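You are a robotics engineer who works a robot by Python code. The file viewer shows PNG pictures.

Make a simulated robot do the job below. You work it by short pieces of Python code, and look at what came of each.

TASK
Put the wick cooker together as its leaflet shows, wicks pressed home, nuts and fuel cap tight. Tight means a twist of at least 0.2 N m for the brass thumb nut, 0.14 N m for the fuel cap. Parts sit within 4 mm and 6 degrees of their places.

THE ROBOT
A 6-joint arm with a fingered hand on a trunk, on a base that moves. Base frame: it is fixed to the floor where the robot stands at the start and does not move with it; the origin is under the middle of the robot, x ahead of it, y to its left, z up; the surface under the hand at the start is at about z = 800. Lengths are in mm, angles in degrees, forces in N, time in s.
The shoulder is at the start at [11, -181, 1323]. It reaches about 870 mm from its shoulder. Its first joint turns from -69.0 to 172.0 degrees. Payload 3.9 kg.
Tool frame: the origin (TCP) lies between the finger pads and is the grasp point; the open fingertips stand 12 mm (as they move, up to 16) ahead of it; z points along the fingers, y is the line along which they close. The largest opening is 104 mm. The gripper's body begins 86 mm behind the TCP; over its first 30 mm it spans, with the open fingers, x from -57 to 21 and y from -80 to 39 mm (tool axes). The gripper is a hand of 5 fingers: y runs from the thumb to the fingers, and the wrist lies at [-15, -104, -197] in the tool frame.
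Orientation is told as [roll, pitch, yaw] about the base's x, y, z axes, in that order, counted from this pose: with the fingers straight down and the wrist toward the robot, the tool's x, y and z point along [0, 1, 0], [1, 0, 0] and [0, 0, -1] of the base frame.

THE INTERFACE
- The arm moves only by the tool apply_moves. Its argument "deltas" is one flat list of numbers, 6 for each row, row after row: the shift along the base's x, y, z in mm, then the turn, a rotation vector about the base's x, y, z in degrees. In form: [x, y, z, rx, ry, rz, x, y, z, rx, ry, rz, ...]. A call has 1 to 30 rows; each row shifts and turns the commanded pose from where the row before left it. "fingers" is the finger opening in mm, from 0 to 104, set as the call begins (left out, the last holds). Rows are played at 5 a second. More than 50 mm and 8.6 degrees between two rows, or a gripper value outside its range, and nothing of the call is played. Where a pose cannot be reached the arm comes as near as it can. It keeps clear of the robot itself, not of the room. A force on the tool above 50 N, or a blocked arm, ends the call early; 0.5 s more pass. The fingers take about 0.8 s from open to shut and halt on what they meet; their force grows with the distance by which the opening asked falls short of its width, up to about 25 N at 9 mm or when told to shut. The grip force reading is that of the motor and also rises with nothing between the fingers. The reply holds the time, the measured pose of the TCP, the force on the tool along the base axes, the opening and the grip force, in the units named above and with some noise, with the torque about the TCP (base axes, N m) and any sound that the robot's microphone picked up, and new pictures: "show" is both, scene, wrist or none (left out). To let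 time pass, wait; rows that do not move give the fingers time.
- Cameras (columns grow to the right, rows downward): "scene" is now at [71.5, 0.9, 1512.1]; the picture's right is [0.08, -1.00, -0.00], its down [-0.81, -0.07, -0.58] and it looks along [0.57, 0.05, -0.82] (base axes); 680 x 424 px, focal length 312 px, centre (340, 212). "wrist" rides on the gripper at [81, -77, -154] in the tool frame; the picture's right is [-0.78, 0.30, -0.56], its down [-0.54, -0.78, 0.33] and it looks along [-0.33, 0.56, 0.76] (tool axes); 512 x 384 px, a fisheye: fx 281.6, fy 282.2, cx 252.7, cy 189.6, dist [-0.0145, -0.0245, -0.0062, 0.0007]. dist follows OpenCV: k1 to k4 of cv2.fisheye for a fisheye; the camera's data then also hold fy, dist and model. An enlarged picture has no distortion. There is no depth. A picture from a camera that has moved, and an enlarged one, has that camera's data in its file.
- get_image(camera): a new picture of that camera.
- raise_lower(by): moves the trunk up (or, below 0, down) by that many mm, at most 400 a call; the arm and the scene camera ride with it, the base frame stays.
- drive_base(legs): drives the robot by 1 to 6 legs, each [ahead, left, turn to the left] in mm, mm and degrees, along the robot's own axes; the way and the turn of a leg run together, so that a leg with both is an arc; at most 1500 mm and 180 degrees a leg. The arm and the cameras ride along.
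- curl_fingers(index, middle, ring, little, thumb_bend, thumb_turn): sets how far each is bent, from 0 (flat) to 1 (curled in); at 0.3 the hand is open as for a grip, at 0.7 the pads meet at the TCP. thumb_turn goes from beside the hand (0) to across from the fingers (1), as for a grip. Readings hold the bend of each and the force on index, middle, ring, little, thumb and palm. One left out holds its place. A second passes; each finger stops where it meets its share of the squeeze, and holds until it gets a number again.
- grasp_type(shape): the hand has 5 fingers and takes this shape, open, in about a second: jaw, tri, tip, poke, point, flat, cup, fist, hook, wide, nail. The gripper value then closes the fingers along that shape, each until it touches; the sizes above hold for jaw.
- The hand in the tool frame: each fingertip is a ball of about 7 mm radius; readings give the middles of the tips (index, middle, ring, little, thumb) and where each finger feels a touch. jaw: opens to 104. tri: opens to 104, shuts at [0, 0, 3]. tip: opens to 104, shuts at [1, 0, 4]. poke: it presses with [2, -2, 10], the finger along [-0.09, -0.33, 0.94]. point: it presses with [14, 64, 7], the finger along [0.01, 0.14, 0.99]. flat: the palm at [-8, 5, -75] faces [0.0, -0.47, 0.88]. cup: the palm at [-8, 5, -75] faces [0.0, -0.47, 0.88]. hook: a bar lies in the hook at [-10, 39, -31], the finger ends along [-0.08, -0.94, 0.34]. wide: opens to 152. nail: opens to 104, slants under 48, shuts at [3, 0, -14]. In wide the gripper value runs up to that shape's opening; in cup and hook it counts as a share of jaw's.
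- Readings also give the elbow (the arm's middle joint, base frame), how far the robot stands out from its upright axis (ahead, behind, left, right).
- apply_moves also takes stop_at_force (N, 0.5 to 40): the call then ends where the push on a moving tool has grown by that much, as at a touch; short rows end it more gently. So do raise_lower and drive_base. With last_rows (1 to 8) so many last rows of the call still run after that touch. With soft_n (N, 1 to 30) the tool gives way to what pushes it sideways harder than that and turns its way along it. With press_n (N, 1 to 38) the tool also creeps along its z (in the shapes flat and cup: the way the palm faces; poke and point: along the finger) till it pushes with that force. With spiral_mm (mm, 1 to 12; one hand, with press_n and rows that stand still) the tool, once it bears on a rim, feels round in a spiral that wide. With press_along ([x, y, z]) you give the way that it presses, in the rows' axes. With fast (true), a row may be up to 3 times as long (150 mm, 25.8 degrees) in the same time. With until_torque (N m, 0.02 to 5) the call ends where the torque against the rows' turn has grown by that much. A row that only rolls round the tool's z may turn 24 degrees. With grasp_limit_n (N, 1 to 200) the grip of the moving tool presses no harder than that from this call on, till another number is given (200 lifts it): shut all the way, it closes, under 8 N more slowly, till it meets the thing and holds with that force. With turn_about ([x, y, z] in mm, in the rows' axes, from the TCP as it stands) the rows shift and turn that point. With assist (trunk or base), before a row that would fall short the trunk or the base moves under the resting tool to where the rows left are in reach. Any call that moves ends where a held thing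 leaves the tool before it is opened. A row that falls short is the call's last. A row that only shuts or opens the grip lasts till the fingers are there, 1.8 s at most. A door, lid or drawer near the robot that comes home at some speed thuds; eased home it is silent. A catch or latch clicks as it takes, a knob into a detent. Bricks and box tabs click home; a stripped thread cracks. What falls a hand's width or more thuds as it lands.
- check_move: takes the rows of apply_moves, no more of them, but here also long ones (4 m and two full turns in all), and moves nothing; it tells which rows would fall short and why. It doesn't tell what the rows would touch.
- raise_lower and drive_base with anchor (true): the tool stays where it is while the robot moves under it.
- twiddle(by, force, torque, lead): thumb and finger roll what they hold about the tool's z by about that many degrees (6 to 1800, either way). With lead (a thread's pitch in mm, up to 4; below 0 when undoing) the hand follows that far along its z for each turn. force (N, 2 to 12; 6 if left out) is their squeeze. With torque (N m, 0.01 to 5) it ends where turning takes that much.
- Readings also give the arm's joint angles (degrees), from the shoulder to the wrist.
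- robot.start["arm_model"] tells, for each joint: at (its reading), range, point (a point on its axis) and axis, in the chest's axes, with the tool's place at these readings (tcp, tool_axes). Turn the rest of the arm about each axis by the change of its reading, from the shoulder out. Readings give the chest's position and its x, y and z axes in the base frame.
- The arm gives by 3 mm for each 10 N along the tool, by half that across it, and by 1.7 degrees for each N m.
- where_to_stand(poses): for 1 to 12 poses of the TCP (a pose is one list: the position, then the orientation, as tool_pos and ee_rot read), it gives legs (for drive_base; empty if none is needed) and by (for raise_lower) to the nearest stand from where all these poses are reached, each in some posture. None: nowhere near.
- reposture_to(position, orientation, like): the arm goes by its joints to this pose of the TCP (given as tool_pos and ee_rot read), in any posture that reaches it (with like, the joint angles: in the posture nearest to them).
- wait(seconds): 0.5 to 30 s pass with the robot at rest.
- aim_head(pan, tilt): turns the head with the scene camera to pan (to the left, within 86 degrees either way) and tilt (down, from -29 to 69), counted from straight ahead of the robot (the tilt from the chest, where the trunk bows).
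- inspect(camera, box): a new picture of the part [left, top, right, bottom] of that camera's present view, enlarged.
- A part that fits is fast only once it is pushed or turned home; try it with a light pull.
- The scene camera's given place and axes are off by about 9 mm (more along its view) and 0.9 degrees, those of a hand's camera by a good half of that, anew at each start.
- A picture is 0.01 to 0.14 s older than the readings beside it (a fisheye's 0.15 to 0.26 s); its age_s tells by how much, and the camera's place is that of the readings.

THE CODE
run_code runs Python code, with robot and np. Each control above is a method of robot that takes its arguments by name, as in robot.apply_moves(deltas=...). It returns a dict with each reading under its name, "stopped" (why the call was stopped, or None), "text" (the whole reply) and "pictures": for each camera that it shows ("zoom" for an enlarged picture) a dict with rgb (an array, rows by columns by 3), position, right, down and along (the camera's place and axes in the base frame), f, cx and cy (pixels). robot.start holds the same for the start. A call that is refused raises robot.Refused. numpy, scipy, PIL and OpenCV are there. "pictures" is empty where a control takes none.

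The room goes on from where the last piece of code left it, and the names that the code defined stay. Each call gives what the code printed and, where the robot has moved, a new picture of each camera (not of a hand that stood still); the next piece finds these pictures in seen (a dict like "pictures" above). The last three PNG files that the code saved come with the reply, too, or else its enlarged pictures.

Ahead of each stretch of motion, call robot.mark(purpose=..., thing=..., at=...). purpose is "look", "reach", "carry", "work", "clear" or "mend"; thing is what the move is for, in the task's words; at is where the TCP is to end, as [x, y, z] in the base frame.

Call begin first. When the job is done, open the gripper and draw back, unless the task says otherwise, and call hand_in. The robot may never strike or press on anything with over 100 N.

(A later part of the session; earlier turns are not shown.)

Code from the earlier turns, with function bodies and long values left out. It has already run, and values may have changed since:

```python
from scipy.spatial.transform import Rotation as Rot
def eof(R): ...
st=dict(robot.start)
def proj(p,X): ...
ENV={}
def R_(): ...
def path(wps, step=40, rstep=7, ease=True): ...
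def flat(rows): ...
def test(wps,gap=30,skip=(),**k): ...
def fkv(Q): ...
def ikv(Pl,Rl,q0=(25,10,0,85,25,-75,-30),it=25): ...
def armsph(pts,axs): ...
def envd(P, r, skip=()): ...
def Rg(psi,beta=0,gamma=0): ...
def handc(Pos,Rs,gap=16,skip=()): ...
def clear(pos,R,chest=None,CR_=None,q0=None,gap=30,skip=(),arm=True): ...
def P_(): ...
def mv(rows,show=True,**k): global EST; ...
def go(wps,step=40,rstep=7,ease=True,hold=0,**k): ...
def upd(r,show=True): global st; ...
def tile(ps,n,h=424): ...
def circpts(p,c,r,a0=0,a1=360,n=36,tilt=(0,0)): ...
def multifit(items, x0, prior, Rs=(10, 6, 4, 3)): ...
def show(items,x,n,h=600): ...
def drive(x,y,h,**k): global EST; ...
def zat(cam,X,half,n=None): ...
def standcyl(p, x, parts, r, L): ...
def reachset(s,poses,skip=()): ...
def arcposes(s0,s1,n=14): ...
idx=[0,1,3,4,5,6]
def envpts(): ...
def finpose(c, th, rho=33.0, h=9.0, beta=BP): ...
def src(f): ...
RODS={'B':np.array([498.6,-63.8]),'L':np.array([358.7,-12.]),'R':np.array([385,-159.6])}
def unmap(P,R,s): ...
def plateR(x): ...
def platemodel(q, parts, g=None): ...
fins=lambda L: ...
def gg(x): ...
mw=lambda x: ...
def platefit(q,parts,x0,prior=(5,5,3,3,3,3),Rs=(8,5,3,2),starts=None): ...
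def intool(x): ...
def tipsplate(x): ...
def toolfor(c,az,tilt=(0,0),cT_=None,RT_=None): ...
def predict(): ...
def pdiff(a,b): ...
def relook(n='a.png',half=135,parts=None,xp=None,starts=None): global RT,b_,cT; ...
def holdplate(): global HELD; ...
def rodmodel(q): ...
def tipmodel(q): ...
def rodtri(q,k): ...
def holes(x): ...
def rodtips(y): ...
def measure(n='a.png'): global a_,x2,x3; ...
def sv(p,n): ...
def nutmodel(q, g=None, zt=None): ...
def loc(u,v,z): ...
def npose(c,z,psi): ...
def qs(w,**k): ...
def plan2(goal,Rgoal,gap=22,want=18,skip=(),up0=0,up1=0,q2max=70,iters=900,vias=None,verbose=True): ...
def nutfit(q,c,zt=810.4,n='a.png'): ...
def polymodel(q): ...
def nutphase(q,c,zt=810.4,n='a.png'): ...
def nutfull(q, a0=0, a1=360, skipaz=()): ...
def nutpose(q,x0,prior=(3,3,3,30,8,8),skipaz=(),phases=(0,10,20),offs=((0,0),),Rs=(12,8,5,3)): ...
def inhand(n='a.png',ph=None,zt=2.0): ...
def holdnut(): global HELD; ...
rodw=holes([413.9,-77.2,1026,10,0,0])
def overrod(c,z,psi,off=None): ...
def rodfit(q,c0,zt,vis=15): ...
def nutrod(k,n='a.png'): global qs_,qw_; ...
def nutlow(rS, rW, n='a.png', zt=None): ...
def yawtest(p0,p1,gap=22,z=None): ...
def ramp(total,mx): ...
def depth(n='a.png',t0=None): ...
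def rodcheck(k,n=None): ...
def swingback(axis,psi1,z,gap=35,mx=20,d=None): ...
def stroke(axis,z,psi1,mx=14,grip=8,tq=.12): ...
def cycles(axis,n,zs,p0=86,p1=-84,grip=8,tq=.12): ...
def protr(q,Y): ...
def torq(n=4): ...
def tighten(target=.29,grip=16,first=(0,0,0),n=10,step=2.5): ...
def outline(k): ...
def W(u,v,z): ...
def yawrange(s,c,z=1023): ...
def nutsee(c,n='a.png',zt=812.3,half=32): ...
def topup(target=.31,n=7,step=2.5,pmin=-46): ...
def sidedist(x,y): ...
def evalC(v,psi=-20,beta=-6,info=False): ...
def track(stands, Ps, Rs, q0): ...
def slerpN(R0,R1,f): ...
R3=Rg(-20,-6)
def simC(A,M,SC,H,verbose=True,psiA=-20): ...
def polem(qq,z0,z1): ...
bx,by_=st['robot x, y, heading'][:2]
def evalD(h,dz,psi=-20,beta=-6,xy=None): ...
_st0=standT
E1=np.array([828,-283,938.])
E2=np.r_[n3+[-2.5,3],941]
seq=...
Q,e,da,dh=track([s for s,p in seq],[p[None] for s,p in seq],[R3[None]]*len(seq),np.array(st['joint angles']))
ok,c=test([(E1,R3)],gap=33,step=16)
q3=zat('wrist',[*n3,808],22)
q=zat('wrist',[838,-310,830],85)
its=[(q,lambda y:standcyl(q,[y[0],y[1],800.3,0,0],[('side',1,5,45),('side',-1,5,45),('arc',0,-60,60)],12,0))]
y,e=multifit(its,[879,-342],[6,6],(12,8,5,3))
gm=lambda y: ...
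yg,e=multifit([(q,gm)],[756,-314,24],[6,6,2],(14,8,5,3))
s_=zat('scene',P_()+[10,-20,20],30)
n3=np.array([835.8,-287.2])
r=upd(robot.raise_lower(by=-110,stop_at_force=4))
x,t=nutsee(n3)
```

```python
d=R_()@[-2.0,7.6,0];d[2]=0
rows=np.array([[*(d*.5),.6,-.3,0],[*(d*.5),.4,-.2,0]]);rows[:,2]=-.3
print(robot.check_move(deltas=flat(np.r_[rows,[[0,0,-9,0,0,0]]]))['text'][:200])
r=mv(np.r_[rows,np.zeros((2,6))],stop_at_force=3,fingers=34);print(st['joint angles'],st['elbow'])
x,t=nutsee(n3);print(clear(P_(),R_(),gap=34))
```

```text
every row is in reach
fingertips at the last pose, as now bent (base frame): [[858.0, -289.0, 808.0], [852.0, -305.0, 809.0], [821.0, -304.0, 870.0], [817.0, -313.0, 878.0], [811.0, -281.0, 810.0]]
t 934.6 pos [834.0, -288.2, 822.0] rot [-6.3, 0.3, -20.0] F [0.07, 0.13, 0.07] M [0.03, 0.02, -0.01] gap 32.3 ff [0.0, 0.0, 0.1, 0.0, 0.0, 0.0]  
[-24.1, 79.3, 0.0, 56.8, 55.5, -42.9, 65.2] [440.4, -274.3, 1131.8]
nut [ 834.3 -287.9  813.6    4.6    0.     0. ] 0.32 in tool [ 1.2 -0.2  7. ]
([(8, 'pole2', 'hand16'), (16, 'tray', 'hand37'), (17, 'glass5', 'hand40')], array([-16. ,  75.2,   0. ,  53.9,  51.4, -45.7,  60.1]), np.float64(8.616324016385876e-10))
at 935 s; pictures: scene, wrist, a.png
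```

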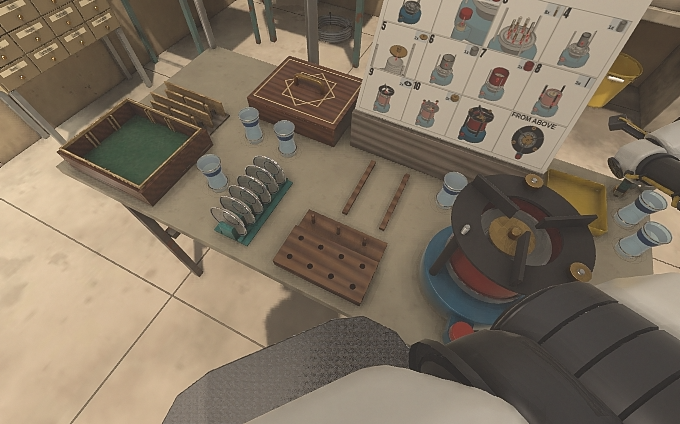

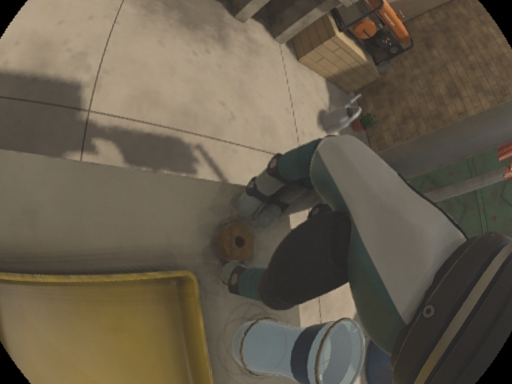

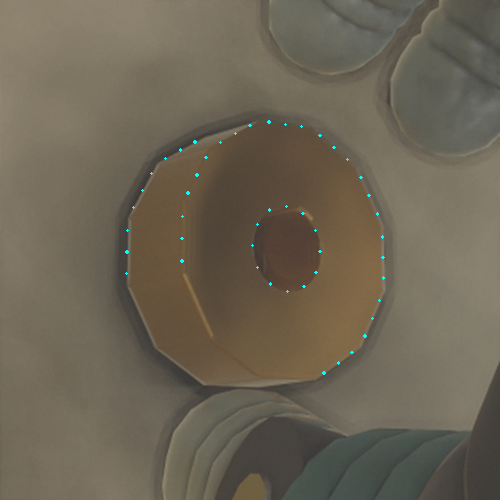

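```python
d=R_()@[0,-.7,0]
r=mv([[d[0],d[1],-3,0,0,0],[0,0,-2,0,0,0]]+[[0,0,-1.2,0,0,0]]*7,stop_at_force=2.5)
print(r.get('touch'))
if r['stopped'] and st['tool_pos'][2]<816:
    r=mv([[0,0,.2,0,0,0]]+[[0]*6]*4,fingers=0,grasp_limit_n=8);print(np.round(st['fingertips'],1).tolist(),r.get('touch'))
    xh,q=inhand(zt=.5)
```

```text
t 936.4 pos [832.5, -288.6, 814.0] rot [-6.0, 0.2, -20.1] F [0.8, -0.6, 1.1] M [0.02, -0.04, -0.05] gap 32.4 ff [1.3, 0.1, 0.0, 0.1, 0.0, 0.1] STOP stopped in row 7: the force on the tool changed by as much as was aske 
[[12.3, 24.8, 12.0], None, None, None, None]
t 938.2 pos [832.6, -288.4, 814.0] rot [-6.0, 0.2, -20.1] F [0.58, 0.08, 1.41] M [0.0, -0.05, 0.0] gap 19.7 ff [6.2, 3.1, 0.0, 0.1, 7.1, 0.1]  
[[8.7, 17.8, 4.3], [-9.6, 16.4, 3.5], [-25.1, -6.2, -64.3], [-35.7, -7.0, -68.4], [-0.6, -16.6, 2.8]] [[8.3, 15.0, 7.6], [-5.4, 13.2, 4.0], None, None, [-1.2, -12.2, 3.1]]
nut [ 835.  -288.9  814.7    6.1   -0.2    2.4] 0.4 in tool [ 0.4  2.4 -0.6] axis [-4.9  2. ]
at 938 s; pictures: scene, wrist, a.png
```

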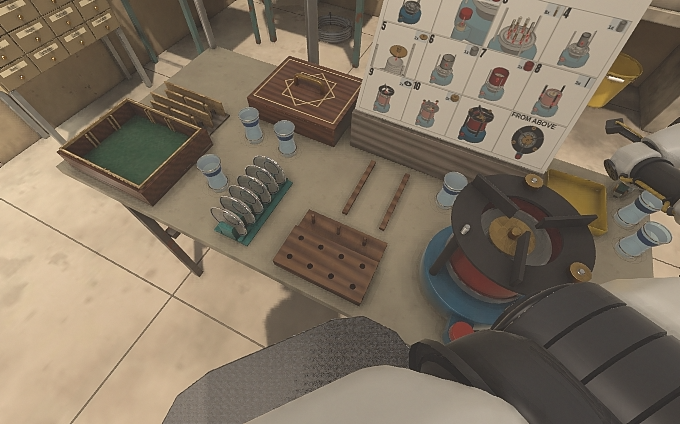

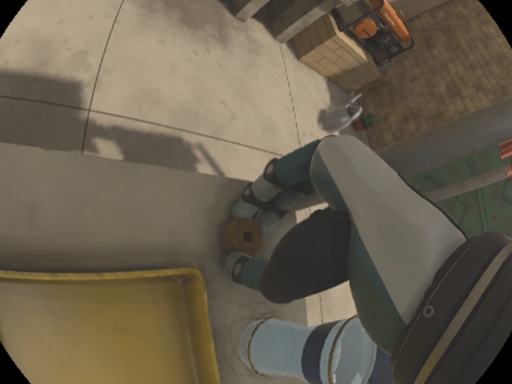

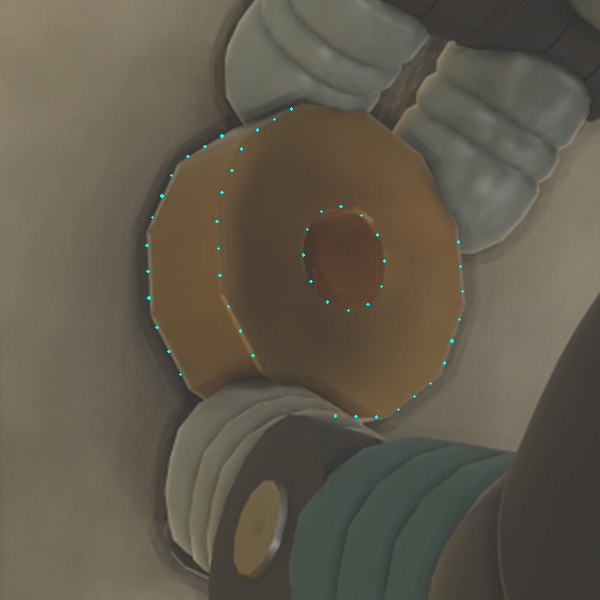

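```python
robot.mark(purpose='carry',thing='brass thumb nut',at=[*map(float,RODS['L']),1027.])
r=upd(robot.raise_lower(by=18));EST=np.array(r['tool_pos']);print(st['joint angles'],np.round(st['fingertips'],1).tolist(),r.get('touch'))
xh,q=inhand(zt=0);print(st['trunk travel left (down, up)'])
```

```text
t 939.2 pos [834.0, -289.2, 830.8] rot [-6.1, 0.4, -20.1] F [0.4, 0.0, -1.8] M [0.0, 0.01, -0.01] gap 18.2 ff [3.6, 2.5, 0.0, 0.0, 5.7, 0.0]  
[-16.0, 74.4, 0.0, 54.3, 49.8, -46.1, 60.9] [[9.3, 17.9, 5.4], [-9.6, 16.4, 3.5], [-25.1, -4.4, -64.8], [-37.2, -6.0, -69.9], [0.0, -18.0, 2.5]] [[6.1, 13.0, 4.8], [-4.2, 12.8, 4.0], None, None, [-1.0, -11.7, 3.0]]
nut [ 834.9 -289.2  830.5    6.    -0.     3.8] 0.38 in tool [0.4 0.9 0.3] axis [-4.8  3.1]
[-323.0, 135.0]
at 939 s; pictures: scene, wrist, a.png
```

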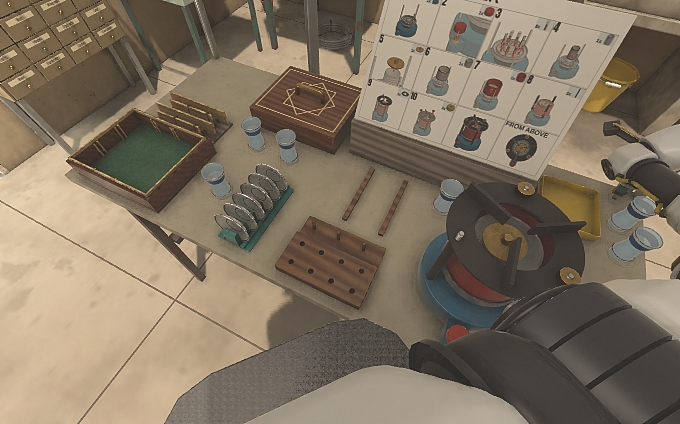

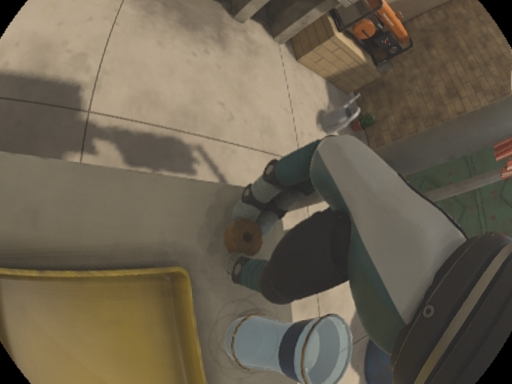

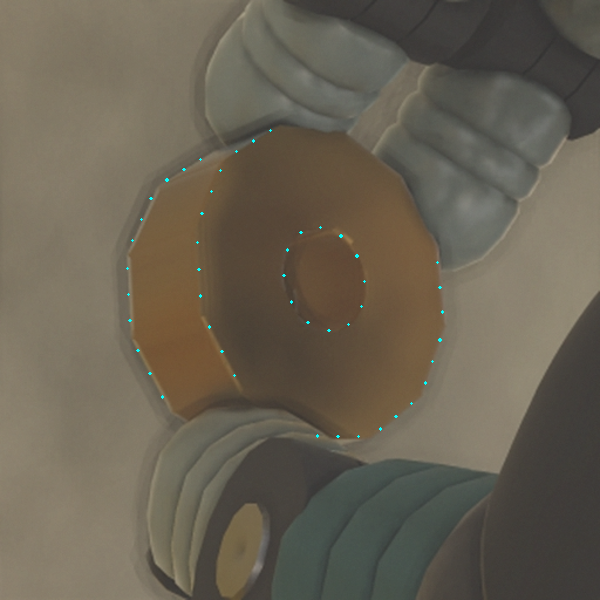

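```python
holdnut();res=[]
psis=np.arange(-110,151,10.)
for X in (-170,-200,-230,-260):
  for Y in (-20,20,60,110):
    for h in (25,32,40,48,58):
        s_=(X,Y,h,28);res.append((X,Y,h,yawrange(s_,RODS['L'])))
for h in (58,48,40,32,25): print(h,sorted([r for r in res if r[2]==h],key=lambda r:-r[3][0])[:5])
```

```text
58 [(-260, -20, 58, (10, 140, 150)), (-170, -20, 58, (0, 0, 0)), (-170, 20, 58, (0, 0, 0)), (-170, 60, 58, (0, 0, 0)), (-170, 110, 58, (0, 0, 0))]
48 [(-260, -20, 48, (60, -30, 30)), (-230, -20, 48, (40, -20, 20)), (-260, 20, 48, (30, -30, 0)), (-170, -20, 48, (20, 130, 150)), (-200, -20, 48, (20, -10, 10))]
40 [(-170, -20, 40, (160, -30, 130)), (-230, -20, 40, (160, -40, 120)), (-260, -20, 40, (160, -40, 120)), (-260, 20, 40, (160, -40, 120)), (-200, -20, 40, (150, -30, 120))]
32 [(-260, -20, 32, (170, -60, 110)), (-260, 20, 32, (170, -60, 110)), (-200, -20, 32, (160, -50, 110)), (-230, -20, 32, (160, -50, 110)), (-230, 20, 32, (160, -50, 110))]
25 [(-260, -20, 25, (170, -70, 100)), (-260, 20, 25, (170, -70, 100)), (-260, 60, 25, (170, -70, 100)), (-170, 110, 25, (160, -50, 110)), (-200, 20, 25, (160, -60, 100))]
at 939 s; pictures: none, as the robot has not moved
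```

```python
SD=(-192.,-12.,37.,28);M=np.array([-243.,-12.]);print(yawrange(SD,RODS['L']))
b0=np.array(st['robot x, y, heading']);Pn=P_()+[0,0,130];Rn=R_();seq=[]
for f in(0,.25,.5,.75,1): D=(M-b0[:2])*f;seq.append(((*(b0[:2]+D),b0[2],28),Pn+np.r_[D,0]))
PA=seq[-1][1]
for ss in arcposes((*M,b0[2]),SD)[1::2]+[SD]: seq.append(((*ss[:3],28),PA))
Q,e,da,dh=track([s for s,p in seq],[p[None] for s,p in seq],[Rn[None]]*len(seq),np.array(st['joint angles']))
for (s_,p),q_,a,b,c in zip(seq,Q[:,0],e[:,0],da[:,0],dh[:,0]): print(np.round(s_,1),p.round(),q_.round().astype(int).tolist(),round(a,1),'arm',round(b),'hand',round(c))
m,Q=reachset(SD,[(np.r_[RODS['L'],1023],Rg(p)) for p in psis],skip=('plate',))
for p,mm,q_ in list(zip(psis,m,Q))[5:25:2]: print(p,round(mm),q_.round())
```

```text
(160, -40, 120)
[ -3.9 -26.8  58.1  28. ] [ 834. -289.  961.] [2, 66, 0, 43, 40, -50, 48] 0.0 arm 64 hand 7
[-63.7 -23.1  58.1  28. ] [ 774. -286.  961.] [2, 66, 0, 43, 40, -50, 48] 0.0 arm 53 hand 50
[-123.4  -19.4   58.1   28. ] [ 714. -282.  961.] [2, 66, 0, 43, 40, -50, 48] 0.0 arm 70 hand 40
[-183.2  -15.7   58.1   28. ] [ 655. -278.  961.] [2, 66, 0, 43, 40, -50, 48] 0.0 arm 69 hand 50
[-243.   -12.    58.1   28. ] [ 595. -274.  961.] [2, 66, 0, 43, 40, -50, 48] 0.0 arm 52 hand 78
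[-239.1  -11.3   56.5   28. ] [ 595. -274.  961.] [5, 64, 0, 44, 36, -51, 47] 0.0 arm 52 hand 78
[-231.3  -10.3   53.2   28. ] [ 595. -274.  961.] [12, 61, 0, 45, 30, -54, 45] 0.0 arm 52 hand 78
[-223.4   -9.8   50.    28. ] [ 595. -274.  961.] [18, 57, 0, 46, 25, -56, 43] 0.0 arm 53 hand 78
[-215.5   -9.7   46.7   28. ] [ 595. -274.  961.] [23, 53, 0, 47, 20, -58, 41] 0.0 arm 54 hand 78
[-207.6  -10.    43.5   28. ] [ 595. -274.  961.] [27, 49, 0, 47, 15, -60, 39] 0.0 arm 54 hand 78
[-199.8  -10.8   40.2   28. ] [ 595. -274.  961.] [31, 45, 0, 47, 11, -61, 37] 0.0 arm 55 hand 78
[-192.  -12.   37.   28.] [ 595. -274.  961.] [34, 40, 0, 47, 7, -61, 36] 0.0 arm 56 hand 78
[-192.  -12.   37.   28.] [ 595. -274.  961.] [34, 40, 0, 47, 7, -61, 36] 0.0 arm 56 hand 78
-60.0 -59 [  25.   -0.    0.   94.  -42. -115.   77.]
-40.0 3 [  20.    1.    0.  103.  -37. -109.   60.]
-20.0 9 [  15.    4.    0.  111.  -27. -103.   45.]
0.0 14 [ 10.  11.   0. 118. -11. -98.  34.]
20.0 10 [  6.  23.   0. 122.  10. -92.  25.]
40.0 9 [  3.  36.   0. 123.  31. -83.  16.]
60.0 12 [  2.  46.   0. 120.  51. -75.  -0.]
80.0 19 [  7.  48.   0. 113.  68. -78. -23.]
100.0 22 [ 15.  45.   0. 105.  77. -90. -45.]
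120.0 6 [  24.   39.    0.   96.   79. -106.  -64.]
at 939 s; pictures: none, as the robot has not moved
```

```python
r=upd(robot.raise_lower(by=130));EST=np.array(r['tool_pos']);print(r['stopped'],st['joint angles'],st['trunk travel left (down, up)'])
def held(): return 15<st['finger_gap']<23 and st['finger forces'][4]>3
if not r['stopped'] and held() and st['tool_pos'][2]>940:
    r=drive(M[0],M[1],st['robot x, y, heading'][2])
    if not r['stopped'] and held():
        r=drive(*SD[:3],anchor=True);print(r['stopped'],st['joint angles'])
xh,q=inhand(zt=0)
```

```text
t 941.5 pos [833.0, -289.4, 960.7] rot [-6.1, 0.4, -20.1] F [0.9, 0.7, -0.2] M [0.01, 0.01, 0.0] gap 18.2 ff [3.6, 2.3, 0.1, 0.1, 5.4, 0.0]  
None [-7.0, 69.3, 0.0, 50.1, 42.9, -49.8, 55.0] [-453.0, 5.0]
t 947.6 pos [606.2, -275.4, 962.5] rot [-6.1, 0.4, -20.1] F [-0.3, -0.9, -1.0] M [-0.03, -0.04, 0.01] gap 16.1 ff [3.9, 2.5, 0.0, 0.1, 5.7, 0.0] STOP stopped in leg 1: the robot was blocked (the scanner: something stands 
base [-227.8, -11.3, 58.2]
nut [ 607.4 -275.6  961.1    6.7   -1.4   -0.8] 0.1 in tool [0.4 1.2 1.4] axis [-5.1 -1.7]
at 948 s; pictures: scene, wrist, a.png
```

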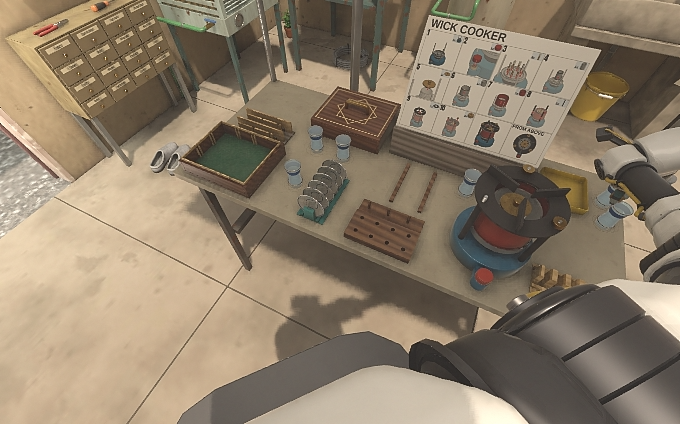

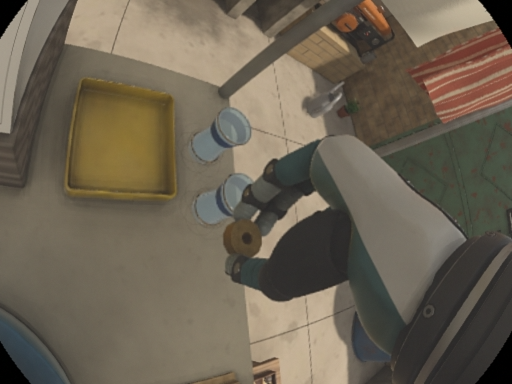

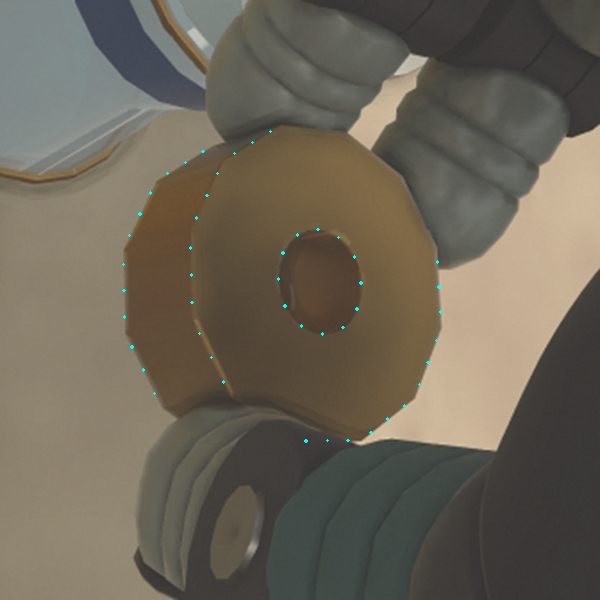

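```python
print(np.round(st['fingertips'],1).tolist(),st['bend'])
SD=(-183.,-10.,37.,28);print(yawrange(SD,RODS['L']))
r=drive(*SD[:3],anchor=True);print(r['stopped'],st['joint angles'],np.round(st['fingertips'],1).tolist())
xh,q=inhand(zt=1)
```

```text
[[8.6, 17.2, 3.5], [-9.1, 17.2, 3.1], [-25.1, -4.4, -64.8], [-37.2, -6.0, -69.9], [0.0, -17.5, 3.9]] [0.62, 0.63, 1.0, 1.0, 0.65, 1.0]
(150, -30, 120)
t 951.8 pos [604.3, -279.6, 961.6] rot [-6.2, 0.4, -20.8] F [0.9, 0.7, -0.4] M [-0.03, 0.02, -0.01] gap 17.9 ff [4.2, 2.9, 0.0, 0.1, 5.7, 0.0]  
base [-186.0, -13.1, 36.6]
None [35.2, 40.0, 0.0, 47.6, 5.7, -62.5, 35.9] [[8.5, 18.0, 4.7], [-8.5, 17.1, 3.9], [-25.1, -4.4, -64.8], [-37.2, -6.0, -69.9], [1.3, -16.7, 3.1]]
nut [ 604.5 -280.9  961.9    4.3   -2.     1.9] 0.19 in tool [-1.1  0.6 -0.2] axis [-3.6  0.7]
at 952 s; pictures: scene, wrist, a.png
```

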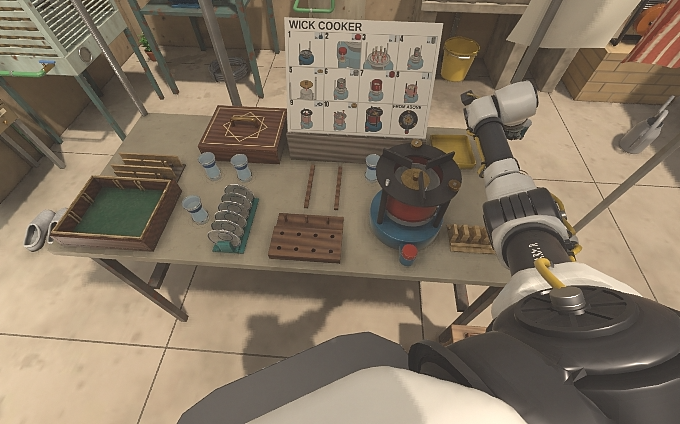

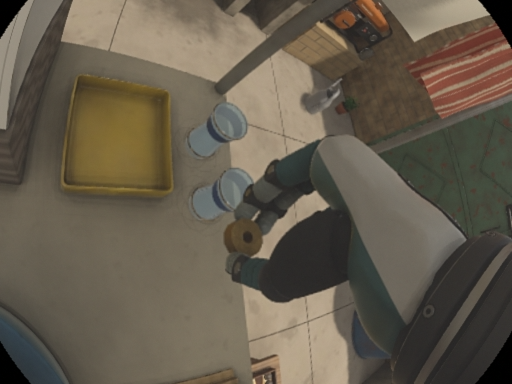

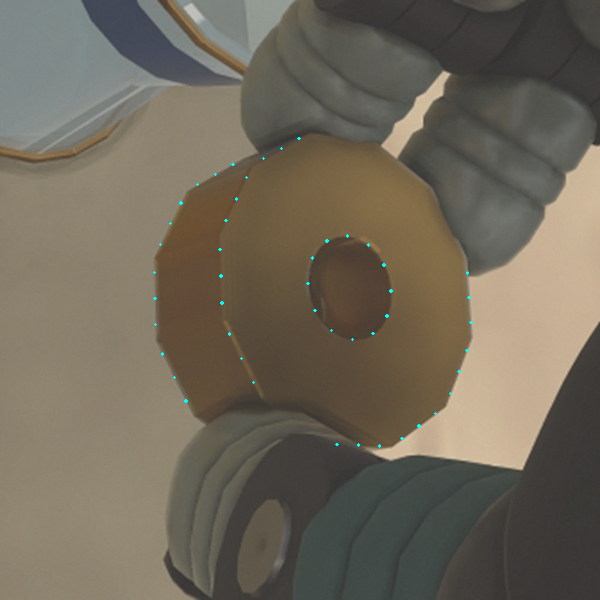

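```python
NW=np.array([0,.8,.3]);RL=Rg(112,-4.5);g=(np.r_[RODS['L'],1062]-RL@[0,.8,0],RL)
w=[([560,-240,1035],Rg(10,-5.5)),([480,-150,1082],Rg(50,-5)),([400,-60,1082],Rg(90,-4.6)),g]
ok,c=test(w,gap=20,step=32,rstep=7.5)
print(robot.check_move(deltas=flat(np.r_[path(w,step=70,rstep=15)[0],[[0,0,-38,0,0,0]],[[0,0,0,0,0,6]],[[0,0,0,0,0,-15.5]]*10]))['text'][:300])
if ok and c>14:
    go(w,step=32,rstep=7.5,hold=3);print(np.round(st['fingertips'],1).tolist());rodw[1,:2]=RODS['L'];off=nutrod(1)
```

```text
19 rows; every row is in reach ; clear [(24, 'rodL', 'hand64'), (28, 'rodL', 'hand65'), (33, 'fin2', 'hand64'), (34, 'fin1', 'hand34')] q [ 20.  47.   0. 107.  83. -96. -53.]
every row is in reach
fingertips at the last pose, as now bent (base frame): [[377.0, -18.0, 1019.0], [366.0, -31.0, 1021.0], [343.0, -27.0, 1091.0], [334.0, -35.0, 1097.0], [345.0, -3.0, 1021.0]]
t 954.4 pos [492.6, -167.7, 1080.3] rot [-4.4, 0.1, 41.9] F [-0.4, -0.9, -0.6] M [0.0, -0.02, -0.01] gap 19.3 ff [4.1, 2.8, 0.1, 0.0, 5.5, 0.1]  
[[6.9, 16.8, 4.3], [-8.5, 17.1, 3.9], [-25.1, -4.4, -64.8], [-37.2, -6.0, -69.9], [0.5, -17.0, 3.6]]
scene nut [ 433.9  -97.4 1069.3    3.1  -12.4    1. ] 0.82 rod [ 360.2  -10.5 1023.5] 0.9 off [ 73.8 -86.9  45.8]
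wrist nut [ 434.6 -100.1 1071.8   18.5    4.7    3.3] 1.0 rod [ 357.3  -10.2 1026. ] 0.63 off [ 77.3 -89.9  45.8]
offset [ 79.5 -88.   40.5] res [ 0.2  0.2  0.1 -0.3] tcp [ 432.5  -98.  1072.1]
at 954 s; pictures: scene, wrist, a.png
```

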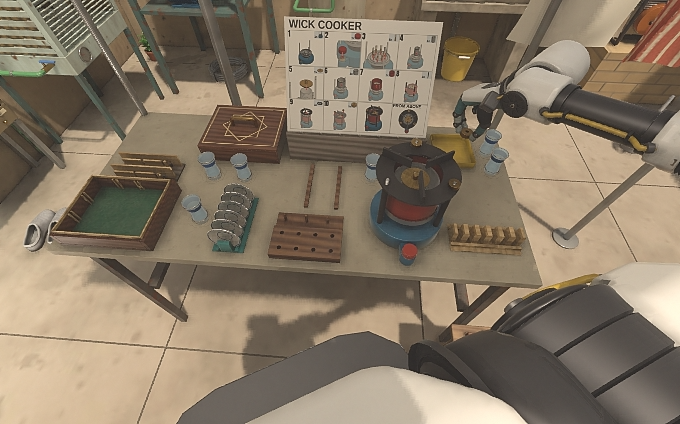

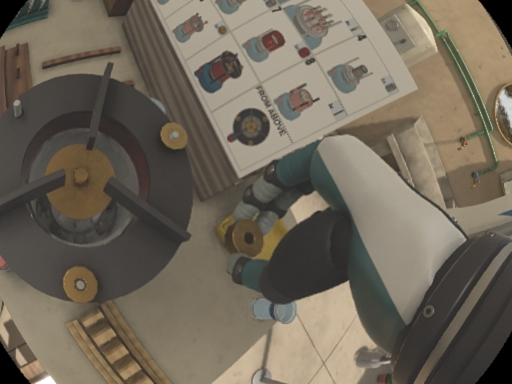

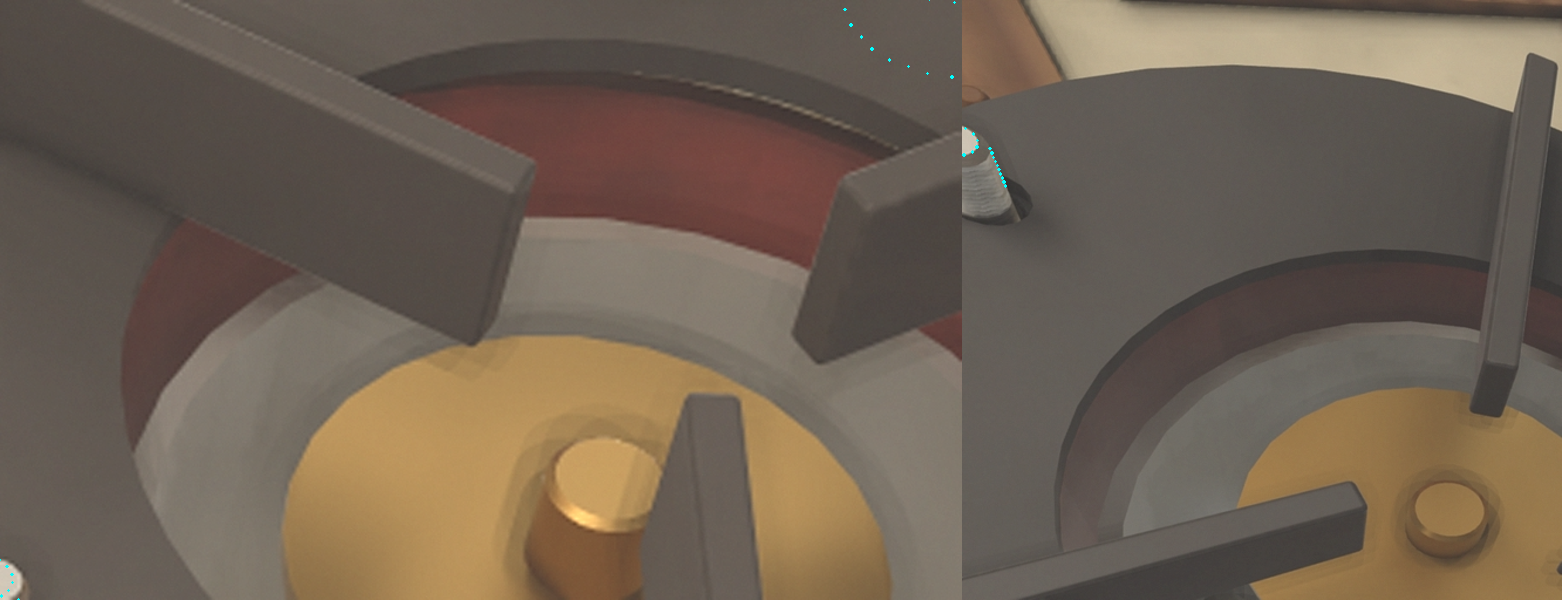

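```python
print(st['text']);print(st['stopped'])
```

```text
clock: 954.4
tool_pos: [492.6, -167.7, 1080.3]
ee_rot: [-4.4, 0.1, 41.9]
wrist_force: [-0.4, -0.9, -0.6]
moment: [0.0, -0.02, -0.01]
finger_gap: 19.3
gripper_force: 5.8
shape: tri
bend: [0.62, 0.63, 1.0, 1.0, 0.63, 1.0]
finger forces: [4.1, 2.8, 0.1, 0.0, 5.5, 0.1]
fingertips: [[6.9, 16.8, 4.3], [-8.5, 17.1, 3.9], [-25.1, -4.4, -64.8], [-37.2, -6.0, -69.9], [0.5, -17.0, 3.6]]
touch: [[6.4, 13.3, 4.0], [-6.2, 11.9, 4.0], -, -, [-1.2, -11.2, 2.1]]
joint angles: [-11.8, 87.7, 0.0, 102.8, 73.0, -43.3, 12.1]
elbow: [150.9, -399.7, 1330.3]
out of reach, approached as far as the arm can: row 10 (row 10: the arm can't take that pose from this posture; short by 22.0 mm and 7.0 degrees)
joints allow a turn about the tool's z of: [0.0, 0.0]
trunk travel left (down, up): [-454.0, 3.0]
robot x, y, heading: [-186.0, -13.1, 36.6]
stands out: [509.0, 311.0, 294.0, 582.0]
chest position: [-204.9, -33.4, 1348.5]
chest axes: [[0.8042, 0.5943, -0.0004], [-0.5943, 0.8042, 0.0045], [0.003, -0.0034, 1.0]]
head pan, tilt: [-22.1, 53.9]
stops so far: 2
None
at 954 s; pictures: none, as the robot has not moved
```

```python
EST=np.array(st['tool_pos']);print(robot.check_move(deltas=[0.]*6)['text']);print((np.array(st['fingertips'])@R_().T+P_()).round())
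def qs2(w,**k):
    rows,poses=path(w,**k);S_=(*st['robot x, y, heading'],27)
    Q,e,da,dh=track([S_]*len(poses),[p[None] for p,R in poses],[R[None] for p,R in poses],np.array(st['joint angles']))
    for (p,R),q_,a,b,c in zip(poses,Q[:,0],e[:,0],da[:,0],dh[:,0]): print(p.round(),eof(R).round(),q_.round().astype(int).tolist(),round(a,1),round(b),round(c))
    print(robot.check_move(deltas=flat(rows))['text'][:200])
w=[([470,-110,1072],Rg(42,-4.5)),([415,-45,1070],Rg(62,-4.5)),g]
qs2(w,step=30,rstep=7.5)
```

```text
every row is in reach
fingertips at the last pose, as now bent (base frame): [[503.0, -152.0, 1074.0], [514.0, -164.0, 1076.0], [506.0, -186.0, 1146.0], [512.0, -196.0, 1152.0], [482.0, -181.0, 1076.0]]
[[ 501. -152. 1075.]
 [ 511. -163. 1077.]
 [ 503. -185. 1147.]
 [ 509. -195. 1153.]
 [ 480. -179. 1077.]]
[ 489. -155. 1078.] [-4.  0. 42.] [-22, 97, 0, 103, 75, -32, 19] 0.0 191 30
[ 479. -129. 1074.] [-4.  0. 42.] [-29, 103, 0, 106, 68, -26, 32] 0.0 180 26
[ 467. -104. 1072.] [-5.  0. 42.] [-32, 106, 0, 109, 59, -23, 43] 0.0 171 24
[ 451.  -82. 1071.] [-4.  0. 46.] [-34, 108, 0, 111, 56, -21, 46] 0.0 166 23
[ 433.  -62. 1071.] [-4.  0. 53.] [-34, 111, 0, 113, 57, -18, 42] 0.0 165 22
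[ 419.  -48. 1070.] [-4.  0. 60.] [-35, 113, 0, 115, 63, -15, 33] 0.0 167 22
[ 407.  -39. 1069.] [-5. -0. 67.] [-35, 115, 0, 116, 74, -12, 19] 0.0 172 23
[ 395.  -32. 1068.] [-5. -0. 74.] [-36, 122, 0, 116, 100, -7, -6] 0.5 183 29
[ 385.  -26. 1067.] [-5. -0. 81.] [-35, 124, 0, 117, 108, -6, -18] 8.5 184 33
[ 376.  -21. 1066.] [-5. -0. 88.] [-36, 126, 0, 119, 116, -5, -29] 18.1 183 29
[ 368.  -17. 1065.] [-5. -0. 95.] [-35, 127, 0, 121, 116, -5, -34] 27.8 182 27
[ 363.  -14. 1064.] [ -4.   0. 102.] [-35, 127, 0, 122, 116, -5, -39] 38.1 183 25
[ 360.  -13. 1063.] [ -4.   0. 109.] [-35, 127, 0, 123, 116, -6, -44] 49.0 184 24
[ 359.  -13. 1062.] [ -5.   0. 112.] [-34, 127, 0, 123, 116, -6, -47] 54.7 185 24
every row is in reach
fingertips at the last pose, as now bent (base frame): [[349.0, -1.0, 1056.0], [364.0, 6.0, 1057.0], [382.0, -10.0, 1127.0], [393.0, -8.0, 1133.0], [369.0, -30.0, 1057.0]]
at 954 s; pictures: scene, wrist
```

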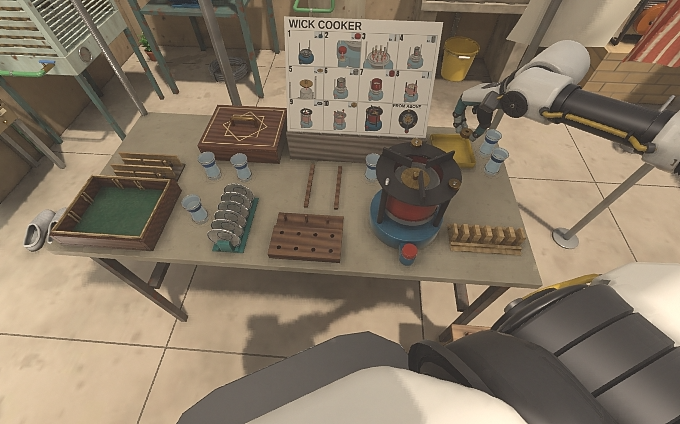

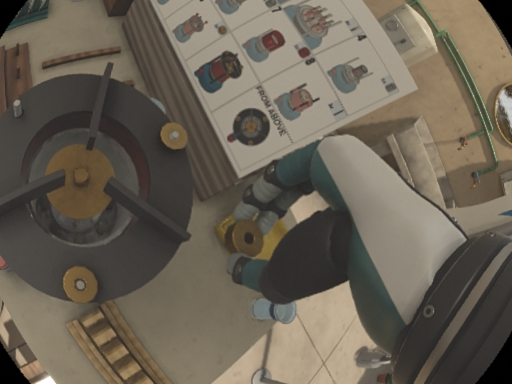

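```python
ch=np.array(st['chest position']);Rb=np.array(st['chest axes']).T;qn=np.array(st['joint angles'])
def detJ(q):
    p,Rr,pts,axs=fkv(np.array([q],float));J=np.concatenate([np.cross(axs[:,idx],p[:,None]-pts[:,idx]),200*axs[:,idx]],2)[0];return np.linalg.det(J/200)
print('det now',detJ(qn),'good side',detJ([20,47,0,107,83,-96,-53]),'other',detJ([-29,103,0,106,68,-26,32]))
def jpath(pos,Rr,q0):
    Q,e,pts,axs=ikv(((np.array(pos)-ch)@Rb)[None],(Rb.T@Rr)[None],q0,it=40);q1=Q[0];F=np.linspace(0,1,11)[:,None];QQ=qn+(q1-qn)*F
    p,Rq,pts,axs=fkv(QQ);Pw=p@Rb.T+ch;Rw=Rb@Rq;S_,r_=armsph(pts,axs)
    print('q1',q1.round(),e.round(1));da=envd(S_@Rb.T+ch,r_);dh=handc(Pw,Rw,20)
    for a,b,c_,d in zip(Pw,Rw,da,dh): print('  ',a.round(),eof(b).round(),round(c_),round(d))
    return q1
q1=jpath(g[0]+[0,0,14],g[1],[20,47,0,107,83,-96,-53])
q2=jpath([455,-85,1082],Rg(55,-4.5),[20,47,0,107,53,-80,-10])
```

```text
det now 0.0511216471123974 good side -2.325446094075346 other 0.5424557604388012
q1 [ 21.  48.   0. 108.  84. -97. -51.] [0.]
   [ 491. -164. 1084.] [-5.  0. 42.] 202 37
   [ 478. -160. 1075.] [-4.  2. 46.] 200 27
   [ 465. -153. 1067.] [-4.  4. 50.] 199 18
   [ 452. -142. 1061.] [-3.  5. 56.] 196 11
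   [ 438. -129. 1056.] [-2.  6. 62.] 193 7
   [ 424. -113. 1053.] [-1.  6. 69.] 192 4
   [ 410.  -95. 1053.] [-0.  5. 77.] 192 7
   [ 397.  -75. 1055.] [-0.  4. 85.] 191 8
   [ 384.  -55. 1060.] [-1.  3. 94.] 185 14
   [ 371.  -34. 1067.] [ -2.   1. 103.] 177 29
   [ 359.  -13. 1076.] [ -4.   0. 112.] 167 38
q1 [ 10.  61.   0. 108.  62. -71.  -3.] [0.]
   [ 491. -164. 1084.] [-5.  0. 42.] 202 37
   [ 487. -160. 1082.] [-5.  0. 43.] 200 34
   [ 483. -155. 1080.] [-5.  0. 44.] 199 31
   [ 479. -149. 1078.] [-4.  1. 45.] 198 29
   [ 476. -143. 1077.] [-4.  1. 46.] 198 28
   [ 472. -135. 1076.] [-4.  1. 47.] 198 28
   [ 469. -126. 1076.] [-4.  1. 49.] 198 27
   [ 465. -117. 1076.] [-4.  0. 50.] 197 28
   [ 462. -107. 1077.] [-4.  0. 52.] 197 30
   [ 458.  -96. 1079.] [-4.  0. 53.] 195 32
   [ 455.  -85. 1082.] [-5.  0. 55.] 192 35
at 954 s; pictures: none, as the robot has not moved
```

```python
e_=eof(Rg(55,-4.5))
r=upd(robot.reposture_to(position=[455.,-85.,1085.],orientation=[float(v) for v in e_],like=[float(v) for v in q2]));EST=np.array(r['tool_pos']);print(st['joint angles'],r['stopped'])
if st['joint angles'][1]<70 and held():
    w=[([400,-42,1080],Rg(85,-4.5)),g];qs2(w,step=28,rstep=7.5)
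    ok,c=test(w,gap=20,step=28,rstep=7.5)
    if ok and c>14:
        r=go(w,step=28,rstep=7.5,hold=3);print('out of reach' in r['text'],np.round(st['fingertips'],1).tolist());off=nutrod(1)
```

```text
t 956.8 pos [456.0, -84.9, 1086.0] rot [-4.4, 0.0, 54.9] F [-0.4, 0.8, -1.0] M [-0.02, 0.01, 0.02] gap 18.6 ff [3.2, 2.2, 0.1, 0.1, 4.8, 0.1]  
[10.3, 60.2, 0.0, 108.9, 61.4, -72.1, -2.6] None
[ 449.  -79. 1086.] [-4. -0. 58.] [10, 61, 0, 109, 65, -71, -6] 0.0 197 38
[ 435.  -68. 1085.] [-4. -0. 66.] [10, 61, 0, 110, 69, -72, -12] 0.0 199 37
[ 421.  -58. 1084.] [-4. -0. 73.] [11, 61, 0, 110, 73, -73, -19] 0.0 199 35
[ 409.  -48. 1082.] [-4. -0. 80.] [12, 59, 0, 110, 76, -76, -25] 0.0 197 34
[ 397.  -40. 1079.] [-5.  0. 87.] [13, 57, 0, 110, 79, -80, -32] 0.0 193 34
[ 385.  -31. 1076.] [-5.  0. 94.] [15, 55, 0, 110, 81, -84, -38] 0.0 186 35
[ 374.  -23. 1071.] [ -5.   0. 101.] [17, 52, 0, 109, 82, -88, -44] 0.0 177 33
[ 364.  -16. 1065.] [ -5.   0. 108.] [18, 49, 0, 108, 83, -93, -50] 0.0 166 27
[ 359.  -13. 1062.] [ -5.   0. 112.] [19, 47, 0, 107, 83, -96, -53] 0.0 159 24
every row is in reach
fingertips at the last pose, as now bent (base frame): [[344.0, 0.0, 1056.0], [360.0, 6.0, 1058.0], [378.0, -9.0, 1128.0], [389.0, -7.0, 1134.0], [365.0, -29.0, 1058.0]]
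9 rows; every row is in reach ; clear [(24, 'rodL', 'hand64'), (27, 'rodL', 'hand65'), (33, 'rodL', 'hand0'), (34, 'fin0', 'hand69')] q [ 20.  47.   0. 107.  83. -96. -53.]
t 959.2 pos [359.2, -12.1, 1061.3] rot [-4.6, -0.2, 112.2] F [-0.27, 0.38, -0.5] M [-0.03, 0.04, -0.01] gap 18.6 ff [3.3, 2.2, 0.1, 0.1, 4.9, 0.0]  
False [[9.9, 17.5, 4.0], [-8.5, 17.1, 3.9], [-25.1, -4.4, -64.8], [-37.2, -6.0, -69.9], [0.5, -17.0, 3.6]]
scene nut [ 359.4  -10.8 1058.8   50.1   -0.8   -1.1] 0.22 rod [ 360.2  -11.5 1023.5] 0.3 off [-0.8  0.7 35.3]
wrist nut [ 357.4  -10.5 1061.3   49.4   -0.9   -0.4] 0.28 rod [ 358.7  -11.9 1026. ] 0.26 off [-1.3  1.4 35.3]
offset [-1.7  0.7 36.2] res [-0. -0. -0. -0.] tcp [ 359.1  -12.4 1061.6]
at 959 s; pictures: scene, wrist, a.png
```

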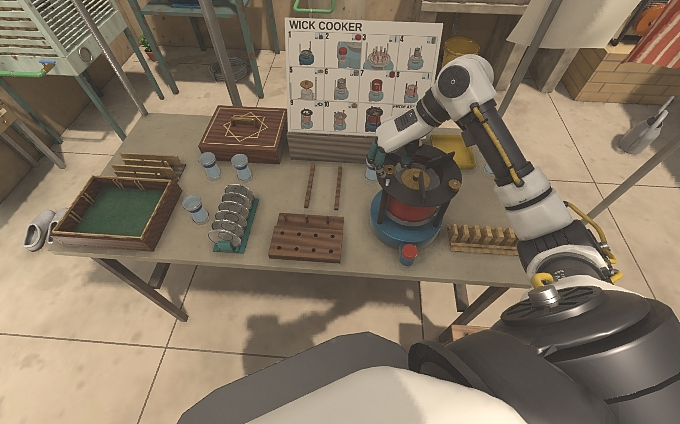

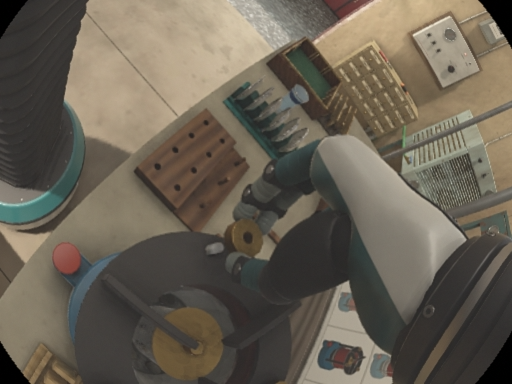

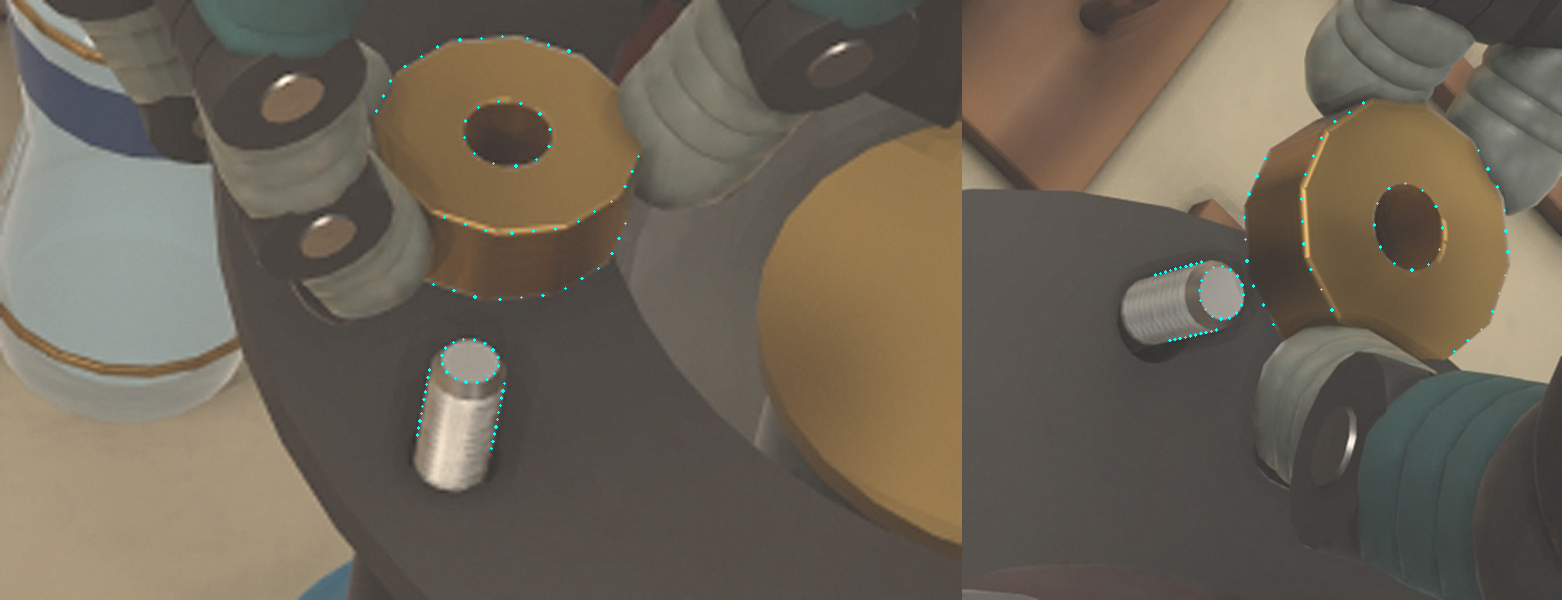

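```python
rodS=np.array([360.2,-11.5,1023.5]);rodW=np.array([358.7,-11.9,1026.]);tg=np.array([360.8,-13.0])
go([(np.r_[tg,1039.5],Rot.from_rotvec([.7,.7,0],degrees=True).as_matrix()@R_())],step=9,hold=1)
d=tg-np.array(st['tool_pos'][:2]);d=d*.6 if np.linalg.norm(d)>.7 else 0*d
r=mv([[*d,-1,0,0,0]]+[[0,0,-1.2,0,0,0]]*12,stop_at_force=3)
print(np.round(st['fingertips'],1).tolist());off,xs=nutlow(rodS,rodW)
```

```text
t 960.4 pos [361.6, -12.6, 1038.2] rot [-4.0, -0.7, 112.3] F [-0.3, -0.4, -0.4] M [0.01, -0.01, -0.01] gap 18.6 ff [3.2, 2.2, 0.0, 0.0, 4.8, 0.1]  
t 963.1 pos [359.6, -12.2, 1028.0] rot [-4.0, -0.7, 112.3] F [-0.1, 0.6, -1.0] M [-0.03, 0.01, -0.01] gap 18.7 ff [4.4, 3.1, 0.1, 0.0, 6.2, 0.0] STOP stopped in row 11: the force on the tool changed by as much as was ask 
[[7.9, 16.4, 3.2], [-8.5, 16.8, 3.1], [-25.1, -4.4, -64.8], [-37.2, -6.0, -69.9], [0.5, -17.0, 3.6]]
scene nut [ 361.3  -11.6 1025.1   19.7   -0.    -0.6] 0.22 off [ 1.1 -0.1  1.6]
wrist nut [ 357.6  -11.1 1027.7   19.6    0.     0.2] 0.3 off [-1.1  0.8  1.7]
offset [-1.4 -0.3  3.8] res [0.1 0.4 0.5 0. ] tcp [ 359.6  -12.2 1028. ]
at 963 s; pictures: scene, wrist, a.png
```

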